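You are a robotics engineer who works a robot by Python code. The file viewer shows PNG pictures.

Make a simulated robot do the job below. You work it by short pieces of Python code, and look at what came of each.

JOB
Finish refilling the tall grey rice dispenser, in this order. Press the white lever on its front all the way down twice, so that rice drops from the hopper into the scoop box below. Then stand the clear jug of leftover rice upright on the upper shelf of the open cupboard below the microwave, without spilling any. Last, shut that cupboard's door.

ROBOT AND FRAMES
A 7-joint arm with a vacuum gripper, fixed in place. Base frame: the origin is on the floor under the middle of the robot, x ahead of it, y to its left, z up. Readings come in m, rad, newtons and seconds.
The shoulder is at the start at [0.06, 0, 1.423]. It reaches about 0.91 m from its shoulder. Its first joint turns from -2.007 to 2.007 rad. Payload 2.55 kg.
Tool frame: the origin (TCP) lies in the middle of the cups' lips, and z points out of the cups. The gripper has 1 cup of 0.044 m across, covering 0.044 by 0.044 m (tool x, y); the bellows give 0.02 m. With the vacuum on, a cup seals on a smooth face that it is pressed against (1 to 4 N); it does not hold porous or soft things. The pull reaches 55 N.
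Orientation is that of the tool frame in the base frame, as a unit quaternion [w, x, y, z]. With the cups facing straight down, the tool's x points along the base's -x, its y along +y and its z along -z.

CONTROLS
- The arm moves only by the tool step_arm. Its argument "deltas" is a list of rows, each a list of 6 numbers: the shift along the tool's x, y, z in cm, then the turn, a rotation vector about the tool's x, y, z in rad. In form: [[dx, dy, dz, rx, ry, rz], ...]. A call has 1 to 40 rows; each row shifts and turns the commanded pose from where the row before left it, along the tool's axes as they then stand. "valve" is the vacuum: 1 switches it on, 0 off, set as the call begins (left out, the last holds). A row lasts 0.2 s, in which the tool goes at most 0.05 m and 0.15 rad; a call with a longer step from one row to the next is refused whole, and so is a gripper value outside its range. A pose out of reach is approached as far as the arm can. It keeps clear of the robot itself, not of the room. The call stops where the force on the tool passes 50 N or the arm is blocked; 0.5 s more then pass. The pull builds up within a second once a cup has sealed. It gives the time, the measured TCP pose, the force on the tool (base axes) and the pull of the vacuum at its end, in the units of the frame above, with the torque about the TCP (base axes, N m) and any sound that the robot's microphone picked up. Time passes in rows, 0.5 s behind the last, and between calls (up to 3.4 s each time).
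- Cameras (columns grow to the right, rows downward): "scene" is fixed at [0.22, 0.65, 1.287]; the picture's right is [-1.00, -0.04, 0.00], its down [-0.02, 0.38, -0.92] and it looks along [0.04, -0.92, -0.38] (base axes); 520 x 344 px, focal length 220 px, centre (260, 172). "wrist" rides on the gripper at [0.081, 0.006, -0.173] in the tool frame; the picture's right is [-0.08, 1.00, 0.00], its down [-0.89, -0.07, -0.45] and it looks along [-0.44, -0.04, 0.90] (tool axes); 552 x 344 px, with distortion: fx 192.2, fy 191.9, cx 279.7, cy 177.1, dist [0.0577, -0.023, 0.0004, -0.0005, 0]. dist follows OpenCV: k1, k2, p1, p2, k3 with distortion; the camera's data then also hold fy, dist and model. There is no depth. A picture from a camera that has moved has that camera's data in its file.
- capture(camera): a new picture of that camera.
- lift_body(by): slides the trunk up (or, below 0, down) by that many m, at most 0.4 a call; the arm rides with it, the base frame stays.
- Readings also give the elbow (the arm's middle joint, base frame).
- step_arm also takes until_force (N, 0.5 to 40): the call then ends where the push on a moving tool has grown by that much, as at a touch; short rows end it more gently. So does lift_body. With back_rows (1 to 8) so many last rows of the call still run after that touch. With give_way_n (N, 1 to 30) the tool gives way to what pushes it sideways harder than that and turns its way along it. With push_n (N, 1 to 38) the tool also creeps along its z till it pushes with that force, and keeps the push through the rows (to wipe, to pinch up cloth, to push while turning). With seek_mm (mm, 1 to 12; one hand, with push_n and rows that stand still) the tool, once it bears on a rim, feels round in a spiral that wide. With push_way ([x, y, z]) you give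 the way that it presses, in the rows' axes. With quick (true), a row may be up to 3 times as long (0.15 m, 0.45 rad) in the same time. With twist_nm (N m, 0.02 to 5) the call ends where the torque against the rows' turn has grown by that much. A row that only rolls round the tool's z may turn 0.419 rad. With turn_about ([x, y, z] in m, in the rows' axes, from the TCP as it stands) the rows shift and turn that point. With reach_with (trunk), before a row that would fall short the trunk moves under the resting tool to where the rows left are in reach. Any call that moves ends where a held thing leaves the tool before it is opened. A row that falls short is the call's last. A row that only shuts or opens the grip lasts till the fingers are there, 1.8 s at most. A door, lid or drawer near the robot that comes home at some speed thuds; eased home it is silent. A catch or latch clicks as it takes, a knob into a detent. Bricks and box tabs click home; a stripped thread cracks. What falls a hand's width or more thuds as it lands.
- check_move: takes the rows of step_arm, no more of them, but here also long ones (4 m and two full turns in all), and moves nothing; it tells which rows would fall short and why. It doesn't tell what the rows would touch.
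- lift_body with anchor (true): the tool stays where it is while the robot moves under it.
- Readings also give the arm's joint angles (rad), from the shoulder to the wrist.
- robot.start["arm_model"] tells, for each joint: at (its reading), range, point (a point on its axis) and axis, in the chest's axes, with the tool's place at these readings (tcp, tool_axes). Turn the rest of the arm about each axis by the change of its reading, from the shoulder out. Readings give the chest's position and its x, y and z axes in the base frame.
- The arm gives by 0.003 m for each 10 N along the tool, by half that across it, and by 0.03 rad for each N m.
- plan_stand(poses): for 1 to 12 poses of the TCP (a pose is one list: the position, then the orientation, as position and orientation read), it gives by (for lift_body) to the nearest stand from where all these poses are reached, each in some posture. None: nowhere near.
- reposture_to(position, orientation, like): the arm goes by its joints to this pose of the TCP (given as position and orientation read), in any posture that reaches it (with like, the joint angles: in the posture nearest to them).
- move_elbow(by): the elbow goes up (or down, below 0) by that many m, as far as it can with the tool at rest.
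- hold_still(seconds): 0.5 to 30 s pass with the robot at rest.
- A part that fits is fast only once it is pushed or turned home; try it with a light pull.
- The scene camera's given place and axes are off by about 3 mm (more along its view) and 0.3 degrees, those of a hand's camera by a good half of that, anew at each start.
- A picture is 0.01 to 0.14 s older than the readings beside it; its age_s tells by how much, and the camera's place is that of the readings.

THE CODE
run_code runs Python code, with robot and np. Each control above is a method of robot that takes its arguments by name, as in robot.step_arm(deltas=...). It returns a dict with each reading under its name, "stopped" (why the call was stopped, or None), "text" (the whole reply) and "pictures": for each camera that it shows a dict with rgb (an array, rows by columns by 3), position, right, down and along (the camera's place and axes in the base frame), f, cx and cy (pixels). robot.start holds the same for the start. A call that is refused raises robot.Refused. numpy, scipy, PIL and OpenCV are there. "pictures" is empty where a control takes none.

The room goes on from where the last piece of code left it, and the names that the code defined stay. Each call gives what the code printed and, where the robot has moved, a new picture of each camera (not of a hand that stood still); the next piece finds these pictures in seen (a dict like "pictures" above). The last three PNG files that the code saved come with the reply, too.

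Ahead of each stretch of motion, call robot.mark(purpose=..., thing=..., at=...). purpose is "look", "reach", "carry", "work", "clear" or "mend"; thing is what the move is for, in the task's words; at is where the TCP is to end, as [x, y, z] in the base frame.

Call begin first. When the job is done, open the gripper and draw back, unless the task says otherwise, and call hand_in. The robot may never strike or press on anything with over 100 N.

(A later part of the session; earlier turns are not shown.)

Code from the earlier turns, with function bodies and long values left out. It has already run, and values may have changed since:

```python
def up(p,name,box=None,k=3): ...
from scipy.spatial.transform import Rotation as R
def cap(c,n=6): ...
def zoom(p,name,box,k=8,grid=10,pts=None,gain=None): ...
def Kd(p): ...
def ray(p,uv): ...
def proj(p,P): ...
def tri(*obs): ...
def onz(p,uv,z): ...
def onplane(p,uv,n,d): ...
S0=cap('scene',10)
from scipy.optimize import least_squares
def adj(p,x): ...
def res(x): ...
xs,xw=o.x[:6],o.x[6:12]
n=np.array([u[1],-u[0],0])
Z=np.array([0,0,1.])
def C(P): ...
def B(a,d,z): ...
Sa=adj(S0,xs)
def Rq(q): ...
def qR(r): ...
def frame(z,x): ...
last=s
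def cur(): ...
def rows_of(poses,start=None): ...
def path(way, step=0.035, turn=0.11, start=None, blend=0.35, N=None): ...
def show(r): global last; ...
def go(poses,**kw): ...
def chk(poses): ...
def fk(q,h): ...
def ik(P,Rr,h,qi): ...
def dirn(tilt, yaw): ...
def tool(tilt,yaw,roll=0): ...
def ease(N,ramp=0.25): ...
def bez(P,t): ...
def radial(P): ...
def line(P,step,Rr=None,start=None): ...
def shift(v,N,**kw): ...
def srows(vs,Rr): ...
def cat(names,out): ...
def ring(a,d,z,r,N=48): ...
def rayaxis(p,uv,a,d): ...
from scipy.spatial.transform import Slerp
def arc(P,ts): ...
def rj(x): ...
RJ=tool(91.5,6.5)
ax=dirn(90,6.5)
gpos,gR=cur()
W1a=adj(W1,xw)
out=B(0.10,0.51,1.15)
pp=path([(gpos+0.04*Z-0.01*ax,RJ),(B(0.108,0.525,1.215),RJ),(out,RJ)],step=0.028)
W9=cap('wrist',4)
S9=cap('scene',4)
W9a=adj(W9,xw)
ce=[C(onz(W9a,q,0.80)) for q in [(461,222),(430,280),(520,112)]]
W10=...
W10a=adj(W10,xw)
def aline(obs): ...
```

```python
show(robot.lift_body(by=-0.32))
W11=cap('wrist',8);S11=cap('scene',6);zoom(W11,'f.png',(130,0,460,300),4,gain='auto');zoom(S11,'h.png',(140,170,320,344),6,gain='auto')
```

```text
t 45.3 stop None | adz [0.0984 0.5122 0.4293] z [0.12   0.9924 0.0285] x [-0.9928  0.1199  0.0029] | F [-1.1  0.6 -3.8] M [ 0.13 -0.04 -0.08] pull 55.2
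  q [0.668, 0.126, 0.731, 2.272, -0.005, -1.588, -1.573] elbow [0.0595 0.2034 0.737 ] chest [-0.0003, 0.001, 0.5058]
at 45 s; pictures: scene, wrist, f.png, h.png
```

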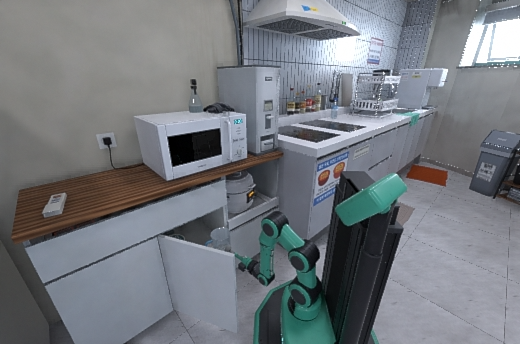

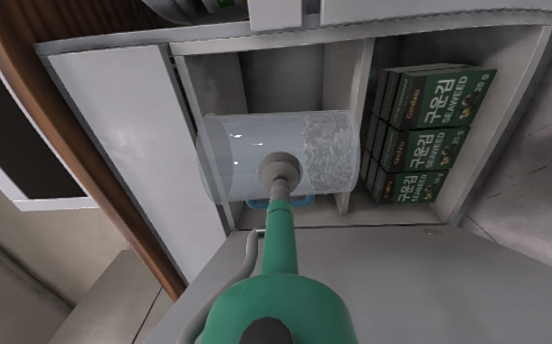

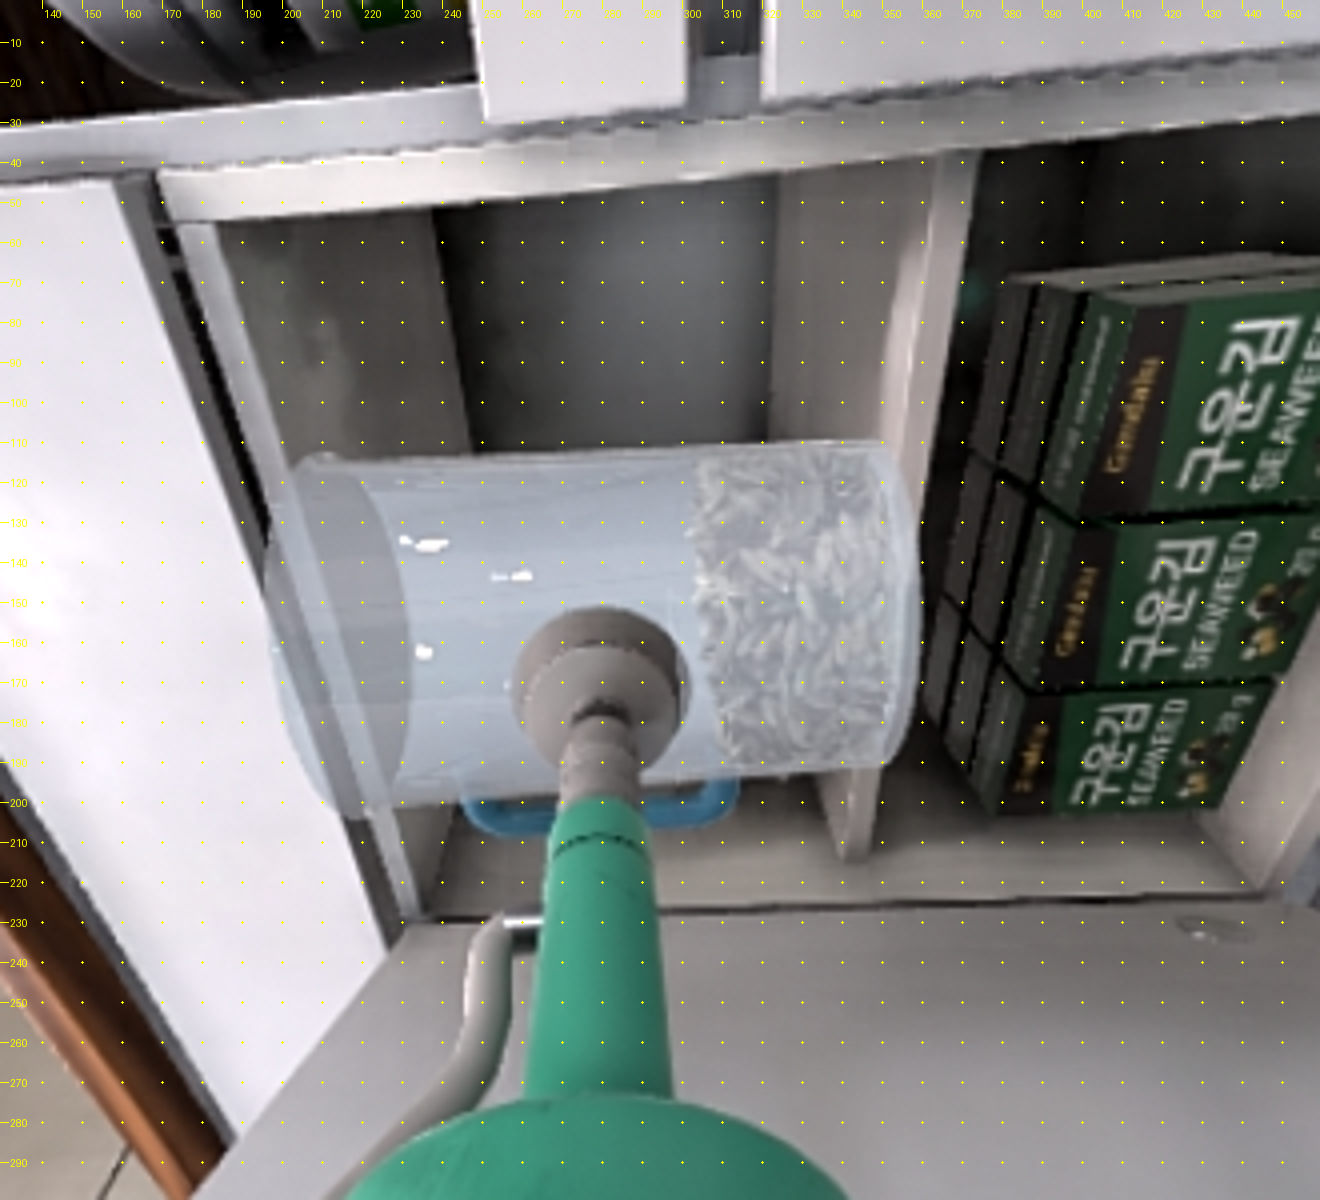

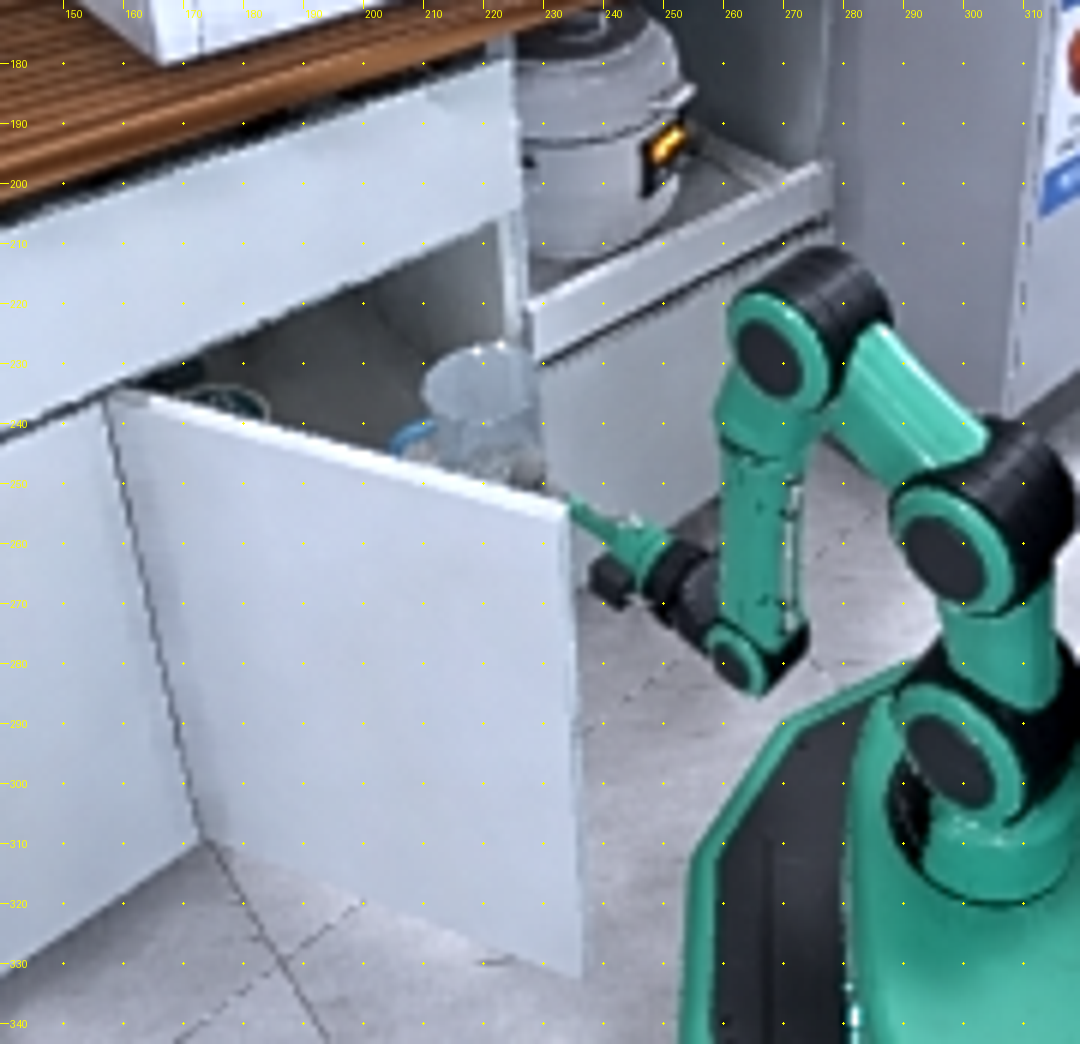

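```python
W11a=adj(W11,xw)
for k,a,b in [('shelf L',(477.5,210.5),(339.5,214)),('rail R',(408,32),(183,55)),('drawer R',(402.5,19),(157.5,44)),('box corner',(524,157),(378.5,165))]:
    P,e=tri((W10a,a),(W11a,b));print(k,C(P),e)
print('shelf edge',aline([(W10a,(477.5,210.5)),(W10a,(512,146)),(W10a,(548,78)),(W11a,(339.5,214)),(W11a,(363,38)),(W11a,(357,100))]))
print('rail',aline([(W10a,(408,33)),(W10a,(383,140)),(W11a,(183,55)),(W11a,(233,225))]))
print('right wall',[C(onplane(W11a,q,n,0.685)) for q in [(183,55),(280,47.5),(370,36.5)]])
print('back',C(onz(W11a,(323,70),0.31)))
rim=[(406,163),(411,146),(422,138.5),(433,143),(440,155),(442,172),(436,186),(424,190),(413,183)]
for z in (0.41,0.42,0.43):
    Q=np.array([C(onz(W10a,q,z))[:2] for q in rim]);o=least_squares(lambda x:np.linalg.norm(Q-x[:2],axis=1)-x[2],[.27,.78,.06]);print(z,o.x.round(3))
    print('   scene',[C(onz(Sa,q,z)) for q in [(184.3,238.5),(181,234.7),(175.5,233.5),(169,235.3)]])
print('bowl base',[C(onz(W10a,q,0.31)) for q in [(475,142),(483,152),(485,163)]])
```

```text
shelf L [0.3632 0.7139 0.2997] [array([-0.1, -0.5]), array([0. , 0.4])]
rail R [-0.0036  0.6928  0.5686] [array([-0.1,  0.6]), array([-0.2, -0.5])]
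drawer R [-0.0178  0.6721  0.5895] [array([-0.1,  0.4]), array([-0.1, -0.4])]
box corner [0.2554 0.7692 0.2032] [array([0., 0.]), array([-0., -0.])]
shelf edge (array([0.7251, 0.2947]), array([ 0.0061, -0.0021, -0.0042, -0.0015, -0.0013,  0.0031]))
rail (array([0.6895, 0.5692]), array([-0.0006,  0.0006,  0.0019, -0.0019]))
right wall [array([-0.003 ,  0.685 ,  0.5651]), array([-0.0018,  0.685 ,  0.4238]), array([-0.0034,  0.685 ,  0.3   ])]
back [0.0606 0.9897 0.31  ]
0.41 [0.273 0.789 0.065]
   scene [array([0.2265, 0.7674, 0.41  ]), array([0.2257, 0.8136, 0.41  ]), array([0.2454, 0.8472, 0.41  ]), array([0.2813, 0.8576, 0.41  ])]
0.42 [0.265 0.775 0.063]
   scene [array([0.2309, 0.7552, 0.42  ]), array([0.2301, 0.8008, 0.42  ]), array([0.2496, 0.834 , 0.42  ]), array([0.2851, 0.8444, 0.42  ])]
0.43 [0.256 0.762 0.061]
   scene [array([0.2354, 0.7429, 0.43  ]), array([0.2345, 0.7881, 0.43  ]), array([0.2538, 0.8209, 0.43  ]), array([0.2889, 0.8311, 0.43  ])]
bowl base [array([0.2198, 0.79  , 0.31  ]), array([0.2314, 0.7613, 0.31  ]), array([0.2504, 0.745 , 0.31  ])]
at 45 s; pictures: none, as the robot has not moved
```

```python
RP=tool(91.4,6.5)
place=B(0.082,0.81,0.3785)-0.049*ax
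robot.mark(purpose='carry',thing='clear jug onto the upper shelf',at=place.tolist())
p0,r0=cur();sl=Slerp([0,1],R.concatenate([r0,RP]));ts=ease(13);ts[-1]=1
pp=[(P,sl(t)) for P,t in zip(arc([p0,B(0.078,0.58,0.42),B(0.0765,0.72,0.412),place+0.016*Z],ts),ts)]
print(np.array([C(p) for p,r in pp]).round(3).tolist())
txt=robot.check_move(deltas=rows_of(pp+[(place-0.008*Z,RP)]))['text'];print(txt)
if 'every row' in txt:
    go(pp)
    if last['stopped'] is None and last['contact_force'][2]<-2:
        shift(-0.028*Z,14,until_force=3.0)
    W12=cap('wrist',6);zoom(W12,'f.png',(150,0,480,300),4,gain='auto')
```

```text
[[0.097, 0.516, 0.429], [0.094, 0.528, 0.427], [0.09, 0.547, 0.425], [0.087, 0.572, 0.423], [0.084, 0.598, 0.42], [0.081, 0.624, 0.417], [0.08, 0.65, 0.415], [0.078, 0.676, 0.412], [0.077, 0.701, 0.408], [0.077, 0.727, 0.404], [0.076, 0.746, 0.4], [0.076, 0.758, 0.396], [0.076, 0.761, 0.394]]
every row is in reach
t 48.7 stop None | adz [0.0762 0.7614 0.3951] z [0.1118 0.9933 0.0304] x [-0.9937  0.1118  0.0021] | F [-0.8  1.3 -3.5] M [ 0.18 -0.01 -0.05] pull 54.6
  q [0.778, 0.721, 0.483, 1.433, -0.119, -1.096, -1.515] elbow [0.046  0.3037 0.6468] chest [0.0001, 0.0005, 0.5059]
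   ["joints allow a turn about the tool's z of: [4.363, -1.396]"]
t 52.0 stop stopped in row 14: the force on the tool changed by as much as was asked; the commanded pose now lies on the row's line, as far along as the tool got | adz [0.076  0.7593 0.3737] z [0.1086 0.9933 0.0392] x [-0.9941  0.1087  0.    ] | F [-0.   1.1 -0.5] M [-0.    0.04 -0.08] pull 54.5
  q [0.778, 0.777, 0.497, 1.398, -0.115, -1.141, -1.517] elbow [0.0432 0.3126 0.6287] chest [0.0001, 0.0005, 0.5059]
   ["joints allow a turn about the tool's z of: [4.363, -1.396]", "stopped in row 14: the force on the tool changed by as much as was asked; the commanded pose now lies on the row's line, as far along as the tool got"]
at 52 s; pictures: scene, wrist, f.png
```

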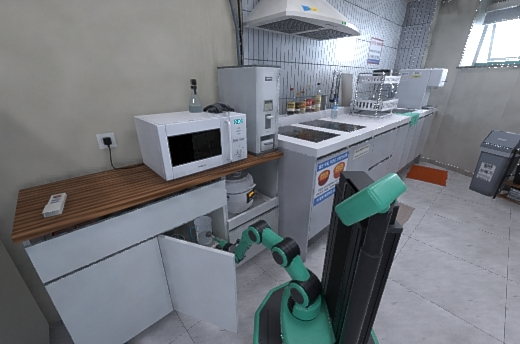

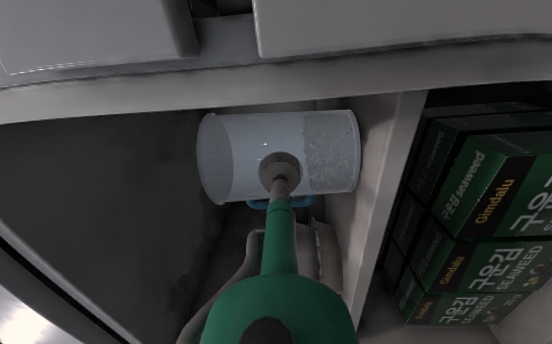

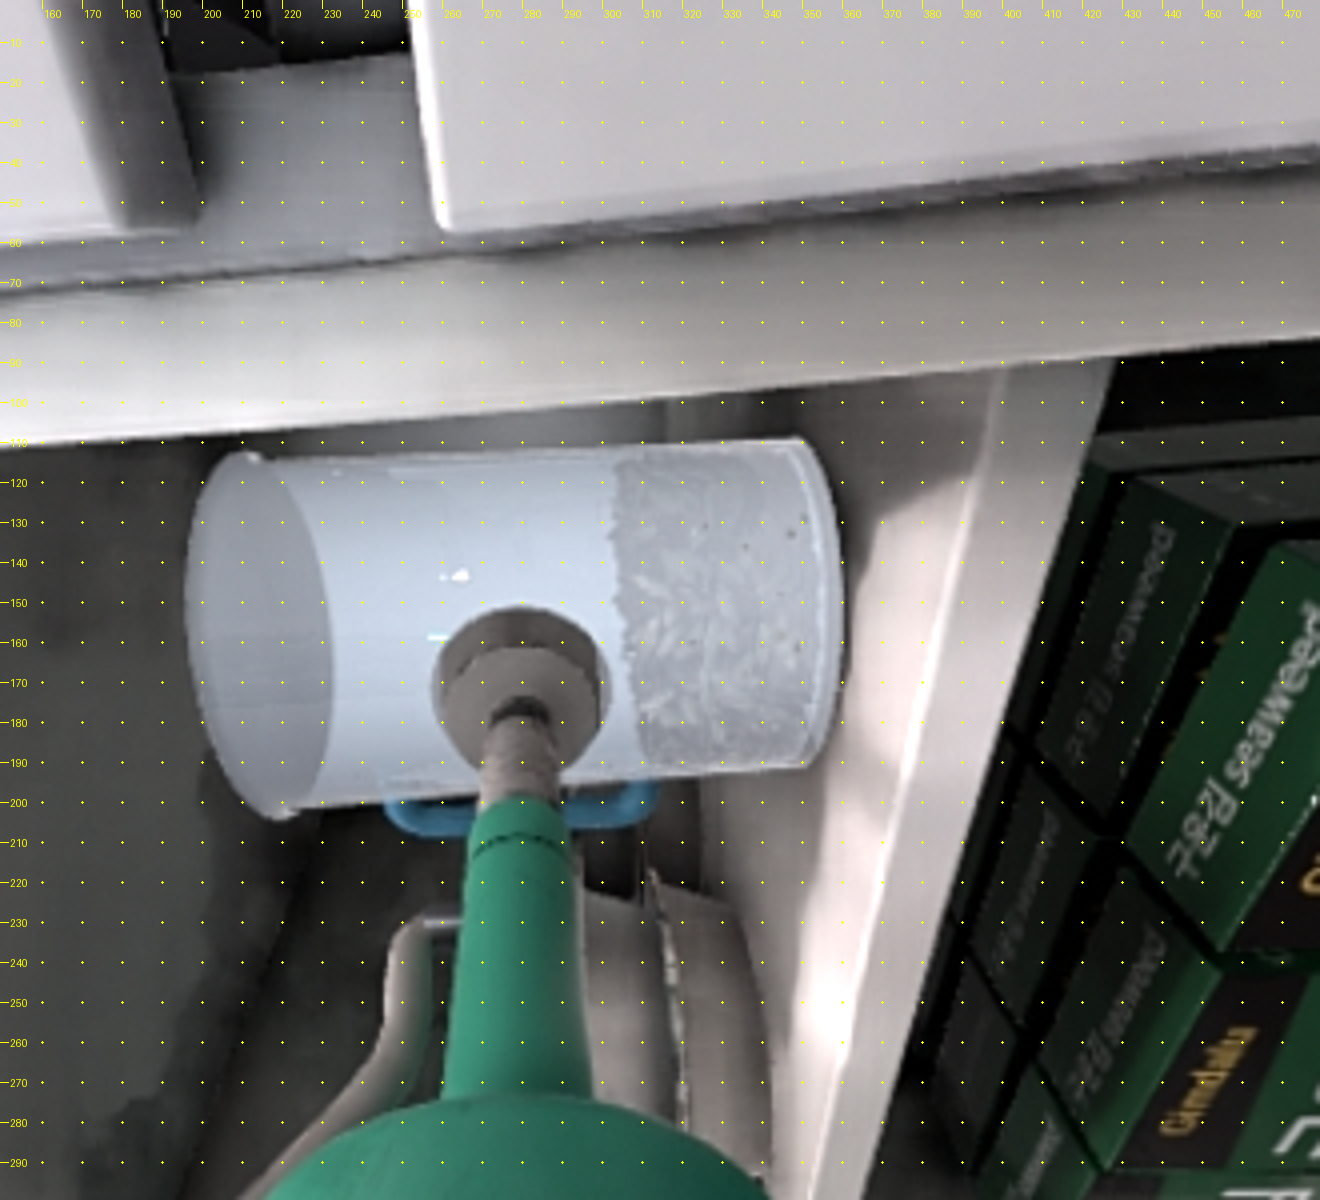

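```python
W12a=adj(W12,xw)
print('shelf edge',aline([(W12a,(398,92)),(W12a,(375,200)),(W12a,(352,295)),(W11a,(339.5,214)),(W11a,(363,38)),(W11a,(357,100)),(W10a,(512,146))]))
print('drawer corner',C(tri((W12a,(261,57)),(W11a,(320.5,25)))[0]))
H=np.array([0.385,0.672]);tip=np.array([0.198,0.314]);phi0=np.degrees(np.arctan2(*(H-tip)[::-1]));print(phi0)
def dpt(phi,r,off,z):
    f=np.radians(phi);p=H+r*np.array([-np.cos(f),-np.sin(f)])+off*np.array([np.sin(f),-np.cos(f)]);return B(p[0],p[1],z)
def dpose(phi,off=0,z=0.525,r=0.30):
    k=np.clip(phi/phi0,0,1);Rr=tool(80-18*k,-42*k)
    g=np.arccos(Rr.as_matrix()[:,2]@dirn(90,-phi));return dpt(phi,r,off+0.022*np.sin(g),z),Rr
for h in (0.72,0.80,0.88):
    q=np.array([0.3,0.6,0.4,1.5,1.0,-1.0,-2.2]);print(h)
    for phi,off,z in [(phi0,0.05,0.64),(phi0,0.03,.525),(45,0,.525),(30,0,.525),(15,0,.525),(0,0,.525)]:
        P,Rr=dpose(phi,off,z);q,e=ik(P,Rr,h,q);print('  ',round(phi),C(P),q.round(2),round(e,4),C(fk(q,h)[2][5]))
```

```text
shelf edge (array([0.7286, 0.2933]), array([-0.0004,  0.0015, -0.0004, -0.0018, -0.0016,  0.0029, -0.0003]))
drawer corner [-0.0221  0.676   0.3693]
62.41984743494277
0.72
   62 [0.3014 0.3772 0.64  ] [-0.43  0.41  0.31  1.6   2.17 -1.49 -2.32] 0.0 [0.4626 0.198  0.7681]
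   62 [0.2836 0.3865 0.525 ] [-0.4   0.59  0.43  1.58  2.11 -1.33 -2.1 ] 0.0 [0.4449 0.2073 0.6531]
   45 [0.1799 0.4528 0.525 ] [-0.16  0.37  0.6   1.89  1.59 -1.16 -1.87] 0.0 [0.3067 0.2357 0.6315]
   30 [0.1291 0.5152 0.525 ] [ 0.13  0.33  0.7   1.95  1.06 -1.16 -1.72] 0.0 [0.2184 0.2724 0.6123]
   15 [0.0967 0.5888 0.525 ] [ 0.45  0.4   0.72  1.86  0.54 -1.19 -1.65] 0.0 [0.143  0.3284 0.5925]
   0 [0.085  0.6682 0.525 ] [ 0.67  0.57  0.67  1.64  0.13 -1.14 -1.6 ] 0.0 [0.0849 0.3993 0.5724]
0.8
   62 [0.3014 0.3772 0.64  ] [-0.43  0.56  0.37  1.57  2.16 -1.39 -2.17] 0.0 [0.4626 0.198  0.7681]
   62 [0.2836 0.3865 0.525 ] [-0.4   0.79  0.46  1.47  2.08 -1.26 -1.99] 0.0 [0.4449 0.2073 0.6531]
   45 [0.1799 0.4528 0.525 ] [-0.16  0.62  0.65  1.74  1.52 -1.16 -1.71] 0.0 [0.3066 0.2357 0.6315]
   30 [0.1291 0.5152 0.525 ] [ 0.13  0.61  0.75  1.78  1.01 -1.24 -1.58] 0.0 [0.2183 0.2724 0.6123]
   15 [0.0967 0.5888 0.525 ] [ 0.45  0.68  0.75  1.68  0.52 -1.3  -1.58] 0.0 [0.143  0.3284 0.5925]
   0 [0.085  0.6682 0.525 ] [ 0.67  0.83  0.68  1.47  0.12 -1.24 -1.59] 0.0 [0.0849 0.3993 0.5724]
0.88
   62 [0.3014 0.3772 0.64  ] [-0.43  0.74  0.41  1.48  2.13 -1.32 -2.05] 0.0 [0.4626 0.198  0.7681]
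   62 [0.2836 0.3865 0.525 ] [-0.4   1.03  0.45  1.31  2.06 -1.22 -1.92] 0.0 [0.4449 0.2073 0.6531]
   45 [0.1799 0.4528 0.525 ] [-0.16  0.89  0.67  1.55  1.49 -1.17 -1.61] 0.0 [0.3066 0.2357 0.6316]
   30 [0.1291 0.5152 0.525 ] [ 0.13  0.9   0.75  1.57  0.99 -1.28 -1.51] 0.0 [0.2183 0.2724 0.6123]
   15 [0.0967 0.5888 0.525 ] [ 0.45  0.98  0.74  1.47  0.51 -1.36 -1.55] 0.0 [0.143  0.3284 0.5926]
   0 [0.085  0.6682 0.525 ] [ 0.67  1.12  0.64  1.26  0.12 -1.29 -1.58] 0.0 [0.0849 0.3993 0.5724]
at 52 s; pictures: none, as the robot has not moved
```

```python
back=B(0.08,0.55,0.45)
robot.mark(purpose='clear',thing='clear jug of leftover rice',at=back.tolist())
show(robot.step_arm(deltas=[[0]*6]*2,valve=0))
if last['pull']<2:
    p0,r0=cur();ts=ease(10);ts[-1]=1
    go([(P,r0) for P in arc([p0,p0-0.11*ax,back],ts)])
W13=cap('wrist',6);S13=cap('scene',4);zoom(W13,'f.png',(170,20,430,240),5,gain='auto')
```

```text
t 53.4 stop None | adz [0.0758 0.7593 0.3737] z [0.1118 0.9934 0.024 ] x [-0.9937  0.1119 -0.0041] | F [-0.1 -0.8  1.5] M [0.06 0.   0.  ] pull 0.1
  q [0.778, 0.764, 0.496, 1.408, -0.115, -1.126, -1.515] elbow [0.0465 0.3138 0.6344] chest [0.0012, 0.0006, 0.5047]
   ['mean force: [-0.21, -0.07, -0.07]', "joints allow a turn about the tool's z of: [4.363, -1.396]"]
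t 55.9 stop None | adz [0.0801 0.5484 0.4495] z [0.1105 0.9936 0.0246] x [-0.9938  0.1106 -0.0054] | F [ 0.4 -0.6 -0.2] M [-0.01 -0.04 -0.03] pull 0.1
  q [0.752, 0.087, 0.688, 2.203, -0.079, -1.433, -1.555] elbow [0.0473 0.1929 0.7511] chest [0.0009, 0.001, 0.5047]
   ["joints allow a turn about the tool's z of: [4.538, -1.396]"]
at 56 s; pictures: scene, wrist, f.png
```

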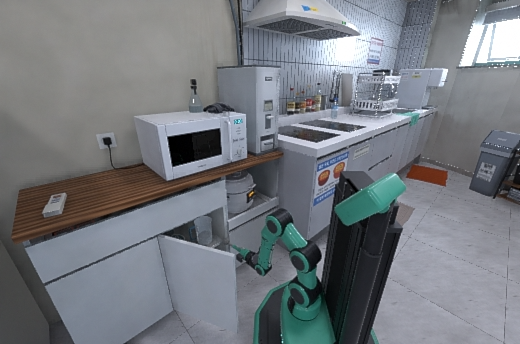

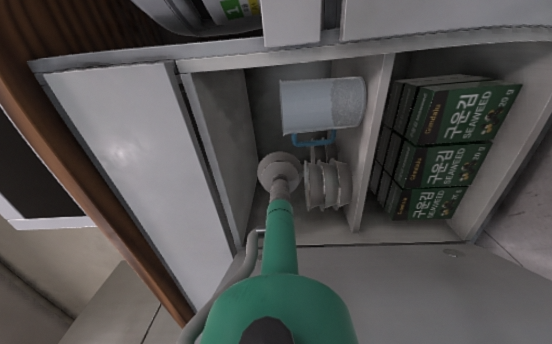

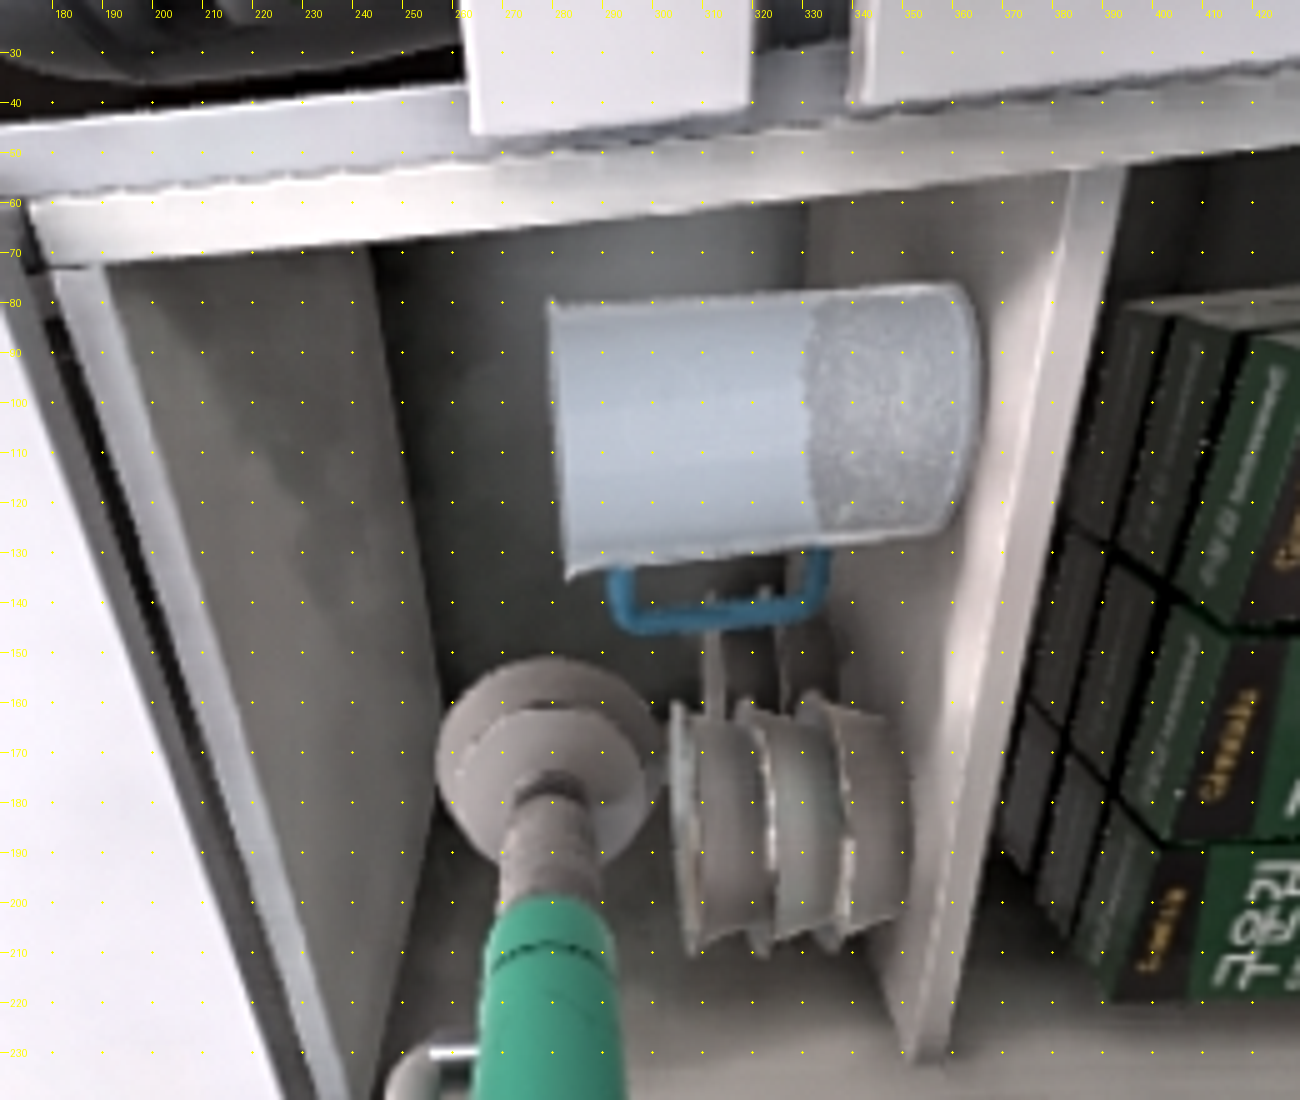

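```python
def dpose(phi,off=0,z=0.525,r=0.30):
    k=np.clip(phi/phi0,0,1);Rr=tool(82-16*k,-38*k)
    g=np.arccos(Rr.as_matrix()[:,2]@dirn(90,-phi));return dpt(phi,r,off+0.022*np.sin(g),z),Rr
Pd,Rd=dpose(phi0,0.022)
robot.mark(purpose='reach',thing="the cupboard's door, outer face",at=Pd.tolist())
show(robot.lift_body(by=0.21))
def doordist(P,phi=None):
    f=np.radians(phi0 if phi is None else phi);c=C(P);w=c[:2]-H
    l=np.array([w@[-np.cos(f),-np.sin(f)],w@[np.sin(f),-np.cos(f)],c[2]])
    return np.linalg.norm(l-np.clip(l,[0,-0.02,0.04],[0.405,0,0.582]))
sph=[((0,0,-0.005),.023),((0,0,-0.05),.015),((0,0,-0.1),.02),((0,0,-0.155),.04),((-0.04,0,-0.15),.03),((0.085,0,-0.19),.03),((0,0,-0.21),.045),((0,0,-0.273),.06)]
p0,r0=cur();sl=Slerp([0,1],R.concatenate([r0,Rd]));ts=ease(18);ts[-1]=1
pp=[(P,sl(min(1,t*1.0))) for P,t in zip(arc([p0,B(0.22,0.47,0.685),B(0.36,0.35,0.66),Pd],ts),ts)]
q=np.array(last['joint angles']);h=last['chest position'][2]
for P,r in pp:
    q,e=ik(P,r,h,q);print(C(P),q.round(2),round(min(doordist(P+r.apply(c))-rad for c,rad in sph),3))
push=[dpose(phi) for phi in np.linspace(phi0-2,0,20)]
chk(pp+push)
```

```text
t 58.9 stop None | adz [0.0799 0.549  0.6594] z [0.1105 0.9936 0.0246] x [-0.9938  0.1106 -0.0054] | F [-0.1  0.1 -0.1] M [-0.02  0.04 -0.01] pull 0.0
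  q [0.754, 0.105, 0.663, 2.218, -0.08, -1.442, -1.555] elbow [0.0452 0.1961 0.9599] chest [0.0004, -0.0009, 0.7144]
[0.0826 0.5474 0.6599] [ 0.73  0.09  0.66  2.23 -0.05 -1.43 -1.56] 0.092
[0.0907 0.5428 0.6613] [ 0.67  0.07  0.65  2.25  0.02 -1.42 -1.56] 0.085
[0.1042 0.5348 0.6633] [ 0.57  0.05  0.64  2.28  0.16 -1.39 -1.58] 0.075
[0.1231 0.5234 0.6657] [ 0.43  0.02  0.61  2.31  0.36 -1.35 -1.62] 0.063
[0.1464 0.5086 0.6676] [ 0.25 -0.    0.58  2.32  0.61 -1.31 -1.68] 0.059
[0.1701 0.4929 0.6683] [ 0.07  0.    0.54  2.31  0.85 -1.28 -1.75] 0.061
[0.1935 0.4768 0.6676] [-0.07  0.03  0.5   2.27  1.08 -1.27 -1.83] 0.066
[0.2166 0.4602 0.6653] [-0.2   0.07  0.46  2.21  1.28 -1.28 -1.91] 0.066
[0.239  0.4433 0.6607] [-0.3   0.13  0.43  2.13  1.46 -1.3  -1.98] 0.057
[0.2605 0.4262 0.6532] [-0.38  0.2   0.41  2.05  1.61 -1.33 -2.03] 0.05
[0.28   0.4094 0.6412] [-0.44  0.28  0.38  1.95  1.73 -1.36 -2.07] 0.046
[0.2953 0.3943 0.6228] [-0.48  0.36  0.37  1.86  1.84 -1.38 -2.08] 0.045
[0.3016 0.3845 0.5972] [-0.49  0.44  0.37  1.79  1.92 -1.39 -2.08] 0.042
[0.2976 0.3823 0.57  ] [-0.48  0.51  0.37  1.74  1.97 -1.38 -2.06] 0.038
[0.2897 0.3845 0.5495] [-0.46  0.55  0.38  1.71  1.99 -1.36 -2.05] 0.03
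[0.2827 0.3874 0.5356] [-0.43  0.58  0.38  1.69  2.01 -1.34 -2.04] 0.022
[0.278  0.3895 0.5276] [-0.42  0.6   0.38  1.68  2.02 -1.33 -2.04] 0.017
[0.2764 0.3903 0.525 ] [-0.41  0.6   0.39  1.68  2.02 -1.33 -2.04] 0.015
38 every row is in reach
at 59 s; pictures: scene, wrist
```

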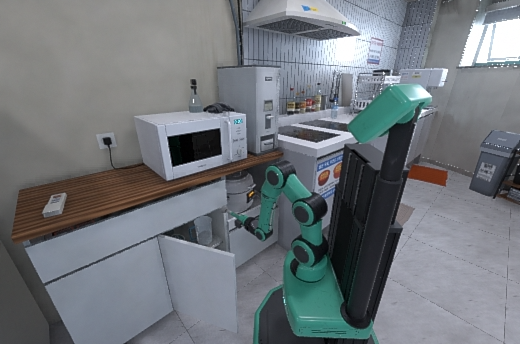

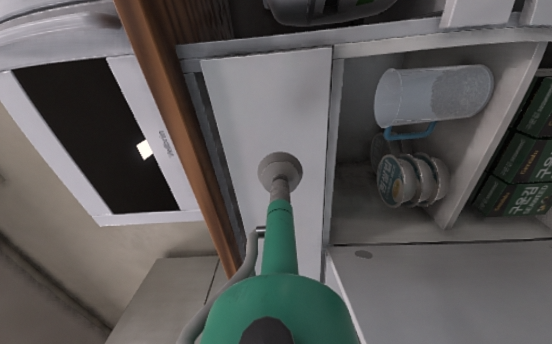

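```python
go(pp)
S14=cap('scene',4);W14=cap('wrist',3);zoom(S14,'h.png',(130,170,320,344),6,gain='auto')
f=np.radians(phi0)
zoom(W14,'f.png',(100,40,460,344),3,pts=proj(adj(W14,xw),[dpt(phi0,r,0,0.578) for r in np.linspace(0,0.404,12)]+[dpt(phi0,0.404,0,z) for z in np.linspace(0.4,0.578,8)]))
```

```text
t 62.8 stop None | adz [0.2769 0.3907 0.5238] z [-0.5634  0.7232 -0.3994] x [-7.889e-01 -6.146e-01  1.000e-04] | F [ 0.2 -0.6 -0.4] M [-0.02  0.02  0.02] pull 0.0
  q [-0.414, 0.6, 0.4, 1.669, 2.014, -1.33, -2.037] elbow [0.2658 0.129  0.8957] chest [0.0003, 0.0005, 0.7155]
   ["joints allow a turn about the tool's z of: [5.236, -0.873]"]
at 63 s; pictures: scene, wrist, h.png, f.png
```

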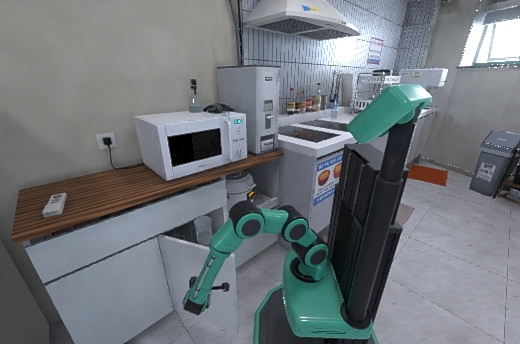

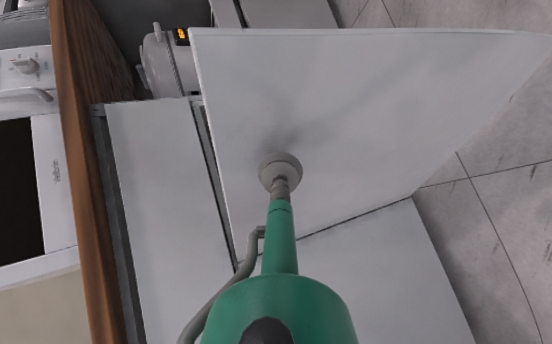

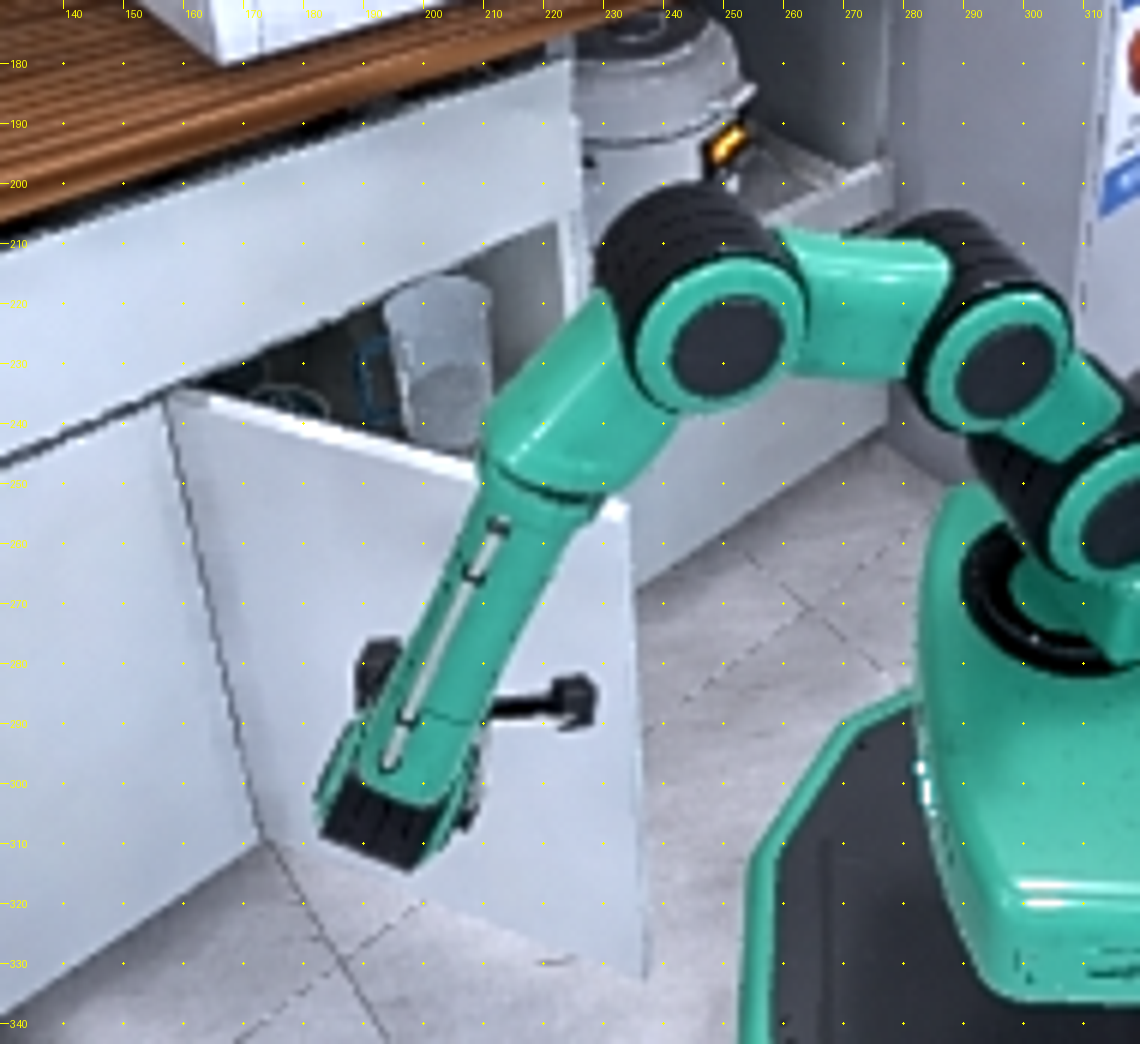

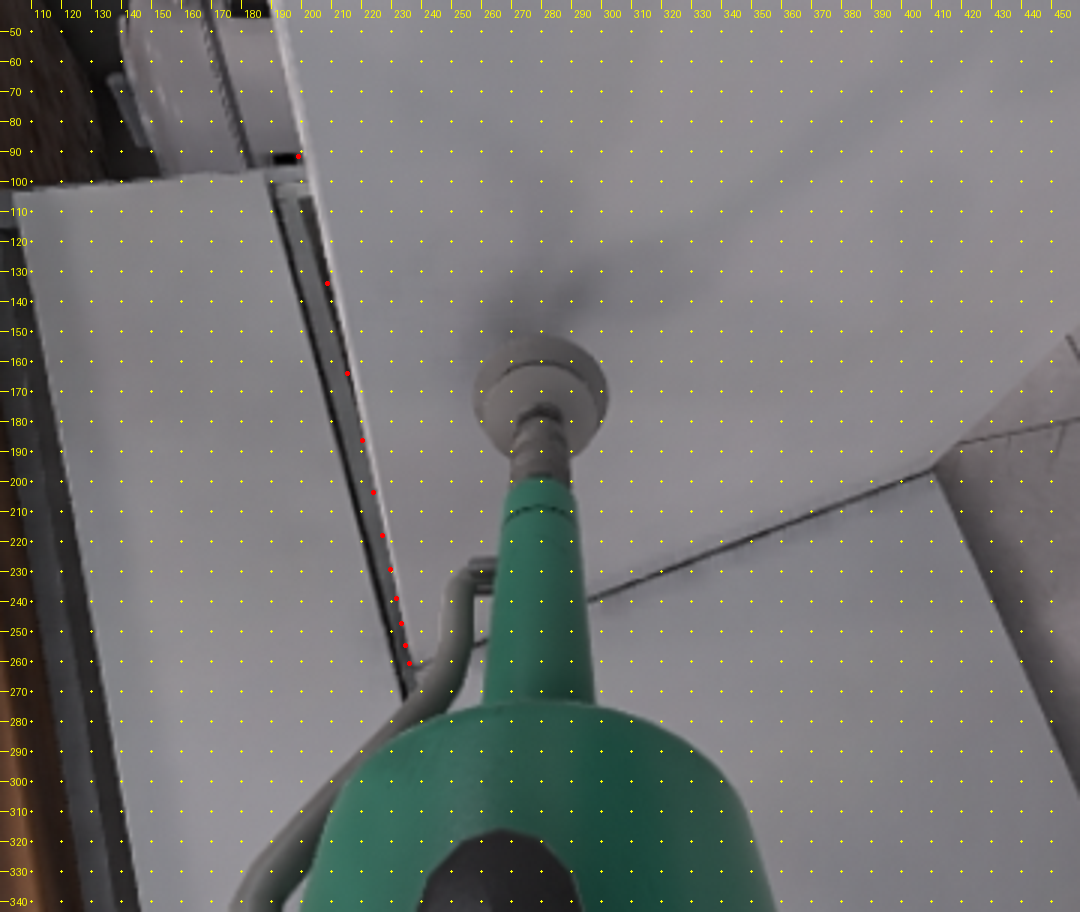

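```python
robot.mark(purpose='work',thing="shut the cupboard's door",at=dpose(0)[0].tolist())
f0=phi0+np.degrees(0.022/0.30)
push=[dpose(f0+(4-f0)*t) for t in ease(26)]
go(push)
if last['stopped'] is None and np.linalg.norm(last['contact_force'])<8:
    shift(0.054*n,18,until_force=7)
S15=cap('scene',4);W15=cap('wrist',4);zoom(S15,'h.png',(130,170,320,344),6,gain='auto')
```

```text
t 68.5 stop None | adz [0.0853 0.6477 0.5226] z [-0.04    0.986  -0.1621] x [-0.9991 -0.0418 -0.0073] | F [ 0.2 -0.2  0.5] M [ 0.03  0.01 -0.01] pull 0.1
  q [0.627, 0.565, 0.632, 1.751, 0.211, -1.216, -1.604] elbow [0.0808 0.2833 0.8698] chest [-0.0003, -0.0015, 0.7148]
   ["joints allow a turn about the tool's z of: [4.538, -1.396]", 'heard: click']
t 72.2 stop stopped in row 16: the force on the tool changed by as much as was asked; the commanded pose now lies on the row's line, as far along as the tool got | adz [0.0838 0.6862 0.5204] z [-0.0408  0.9852 -0.1666] x [-0.9991 -0.0426 -0.0075] | F [-0.4 -5.4 -1.3] M [-0.06  0.04  0.06] pull 0.1
  q [0.646, 0.646, 0.579, 1.627, 0.195, -1.121, -1.62] elbow [0.0785 0.2924 0.8605] chest [-0.0004, -0.0014, 0.7148]
   ["joints allow a turn about the tool's z of: [4.538, -1.396]", "stopped in row 16: the force on the tool changed by as much as was asked; the commanded pose now lies on the row's line, as far along as the tool got"]
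at 72 s; pictures: scene, wrist, h.png
```

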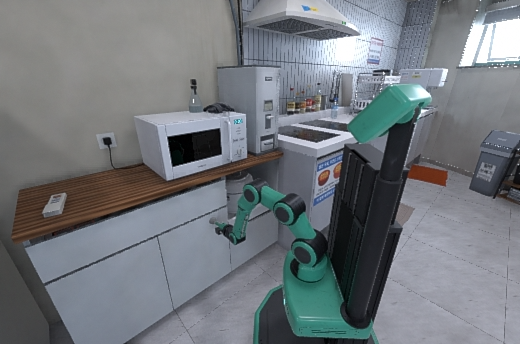

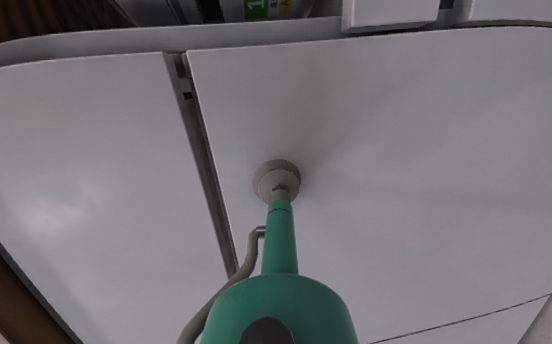

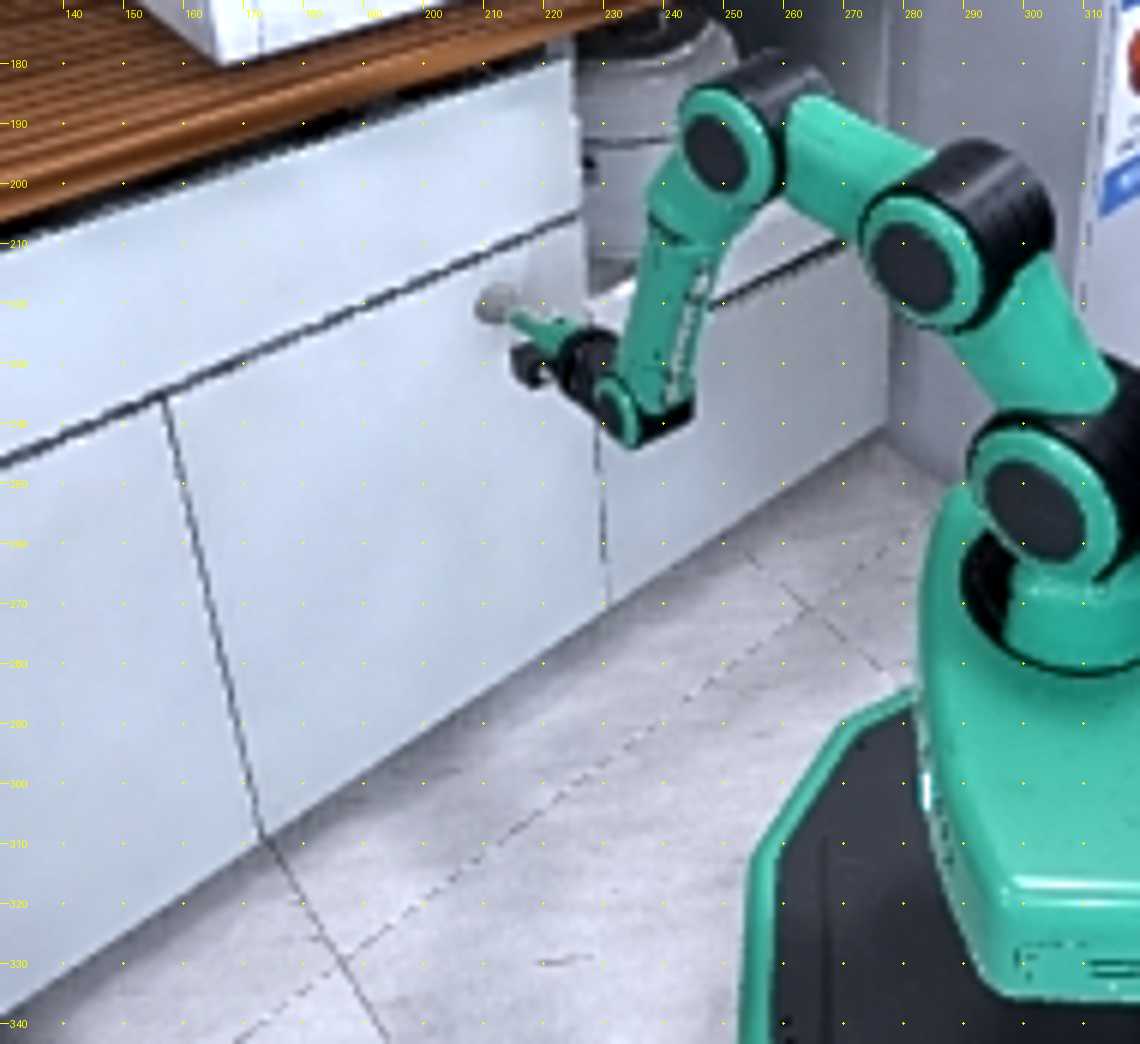

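```python
p0,r0=cur();end=B(0.09,0.54,0.545)
robot.mark(purpose='clear',thing="the cupboard's door",at=end.tolist())
go([(p0+(end-p0)*t,r0) for t in ease(7)],valve=0)
S16=cap('scene',10);W16=cap('wrist',4)
zoom(S16,'i.png',(0,50,330,344),4,grid=50)
d=np.abs(S16['rgb']*S0['rgb'][:150,:120].mean()/S16['rgb'][:150,:120].mean()-S0['rgb'])*4
zoom({'rgb':d},'j.png',(0,50,330,344),4,grid=50)
```

```text
t 74.8 stop None | adz [0.0911 0.5426 0.5475] z [-0.0392  0.9866 -0.1584] x [-0.9992 -0.04   -0.0014] | F [0.1 0.3 1.2] M [ 0.03 -0.04 -0.01] pull 0.1
  q [0.534, 0.319, 0.75, 2.08, 0.291, -1.419, -1.567] elbow [0.0902 0.2419 0.9066] chest [-0.0005, -0.0012, 0.7148]
   ["joints allow a turn about the tool's z of: [4.538, -1.396]"]
at 75 s; pictures: scene, wrist, i.png, j.png
```

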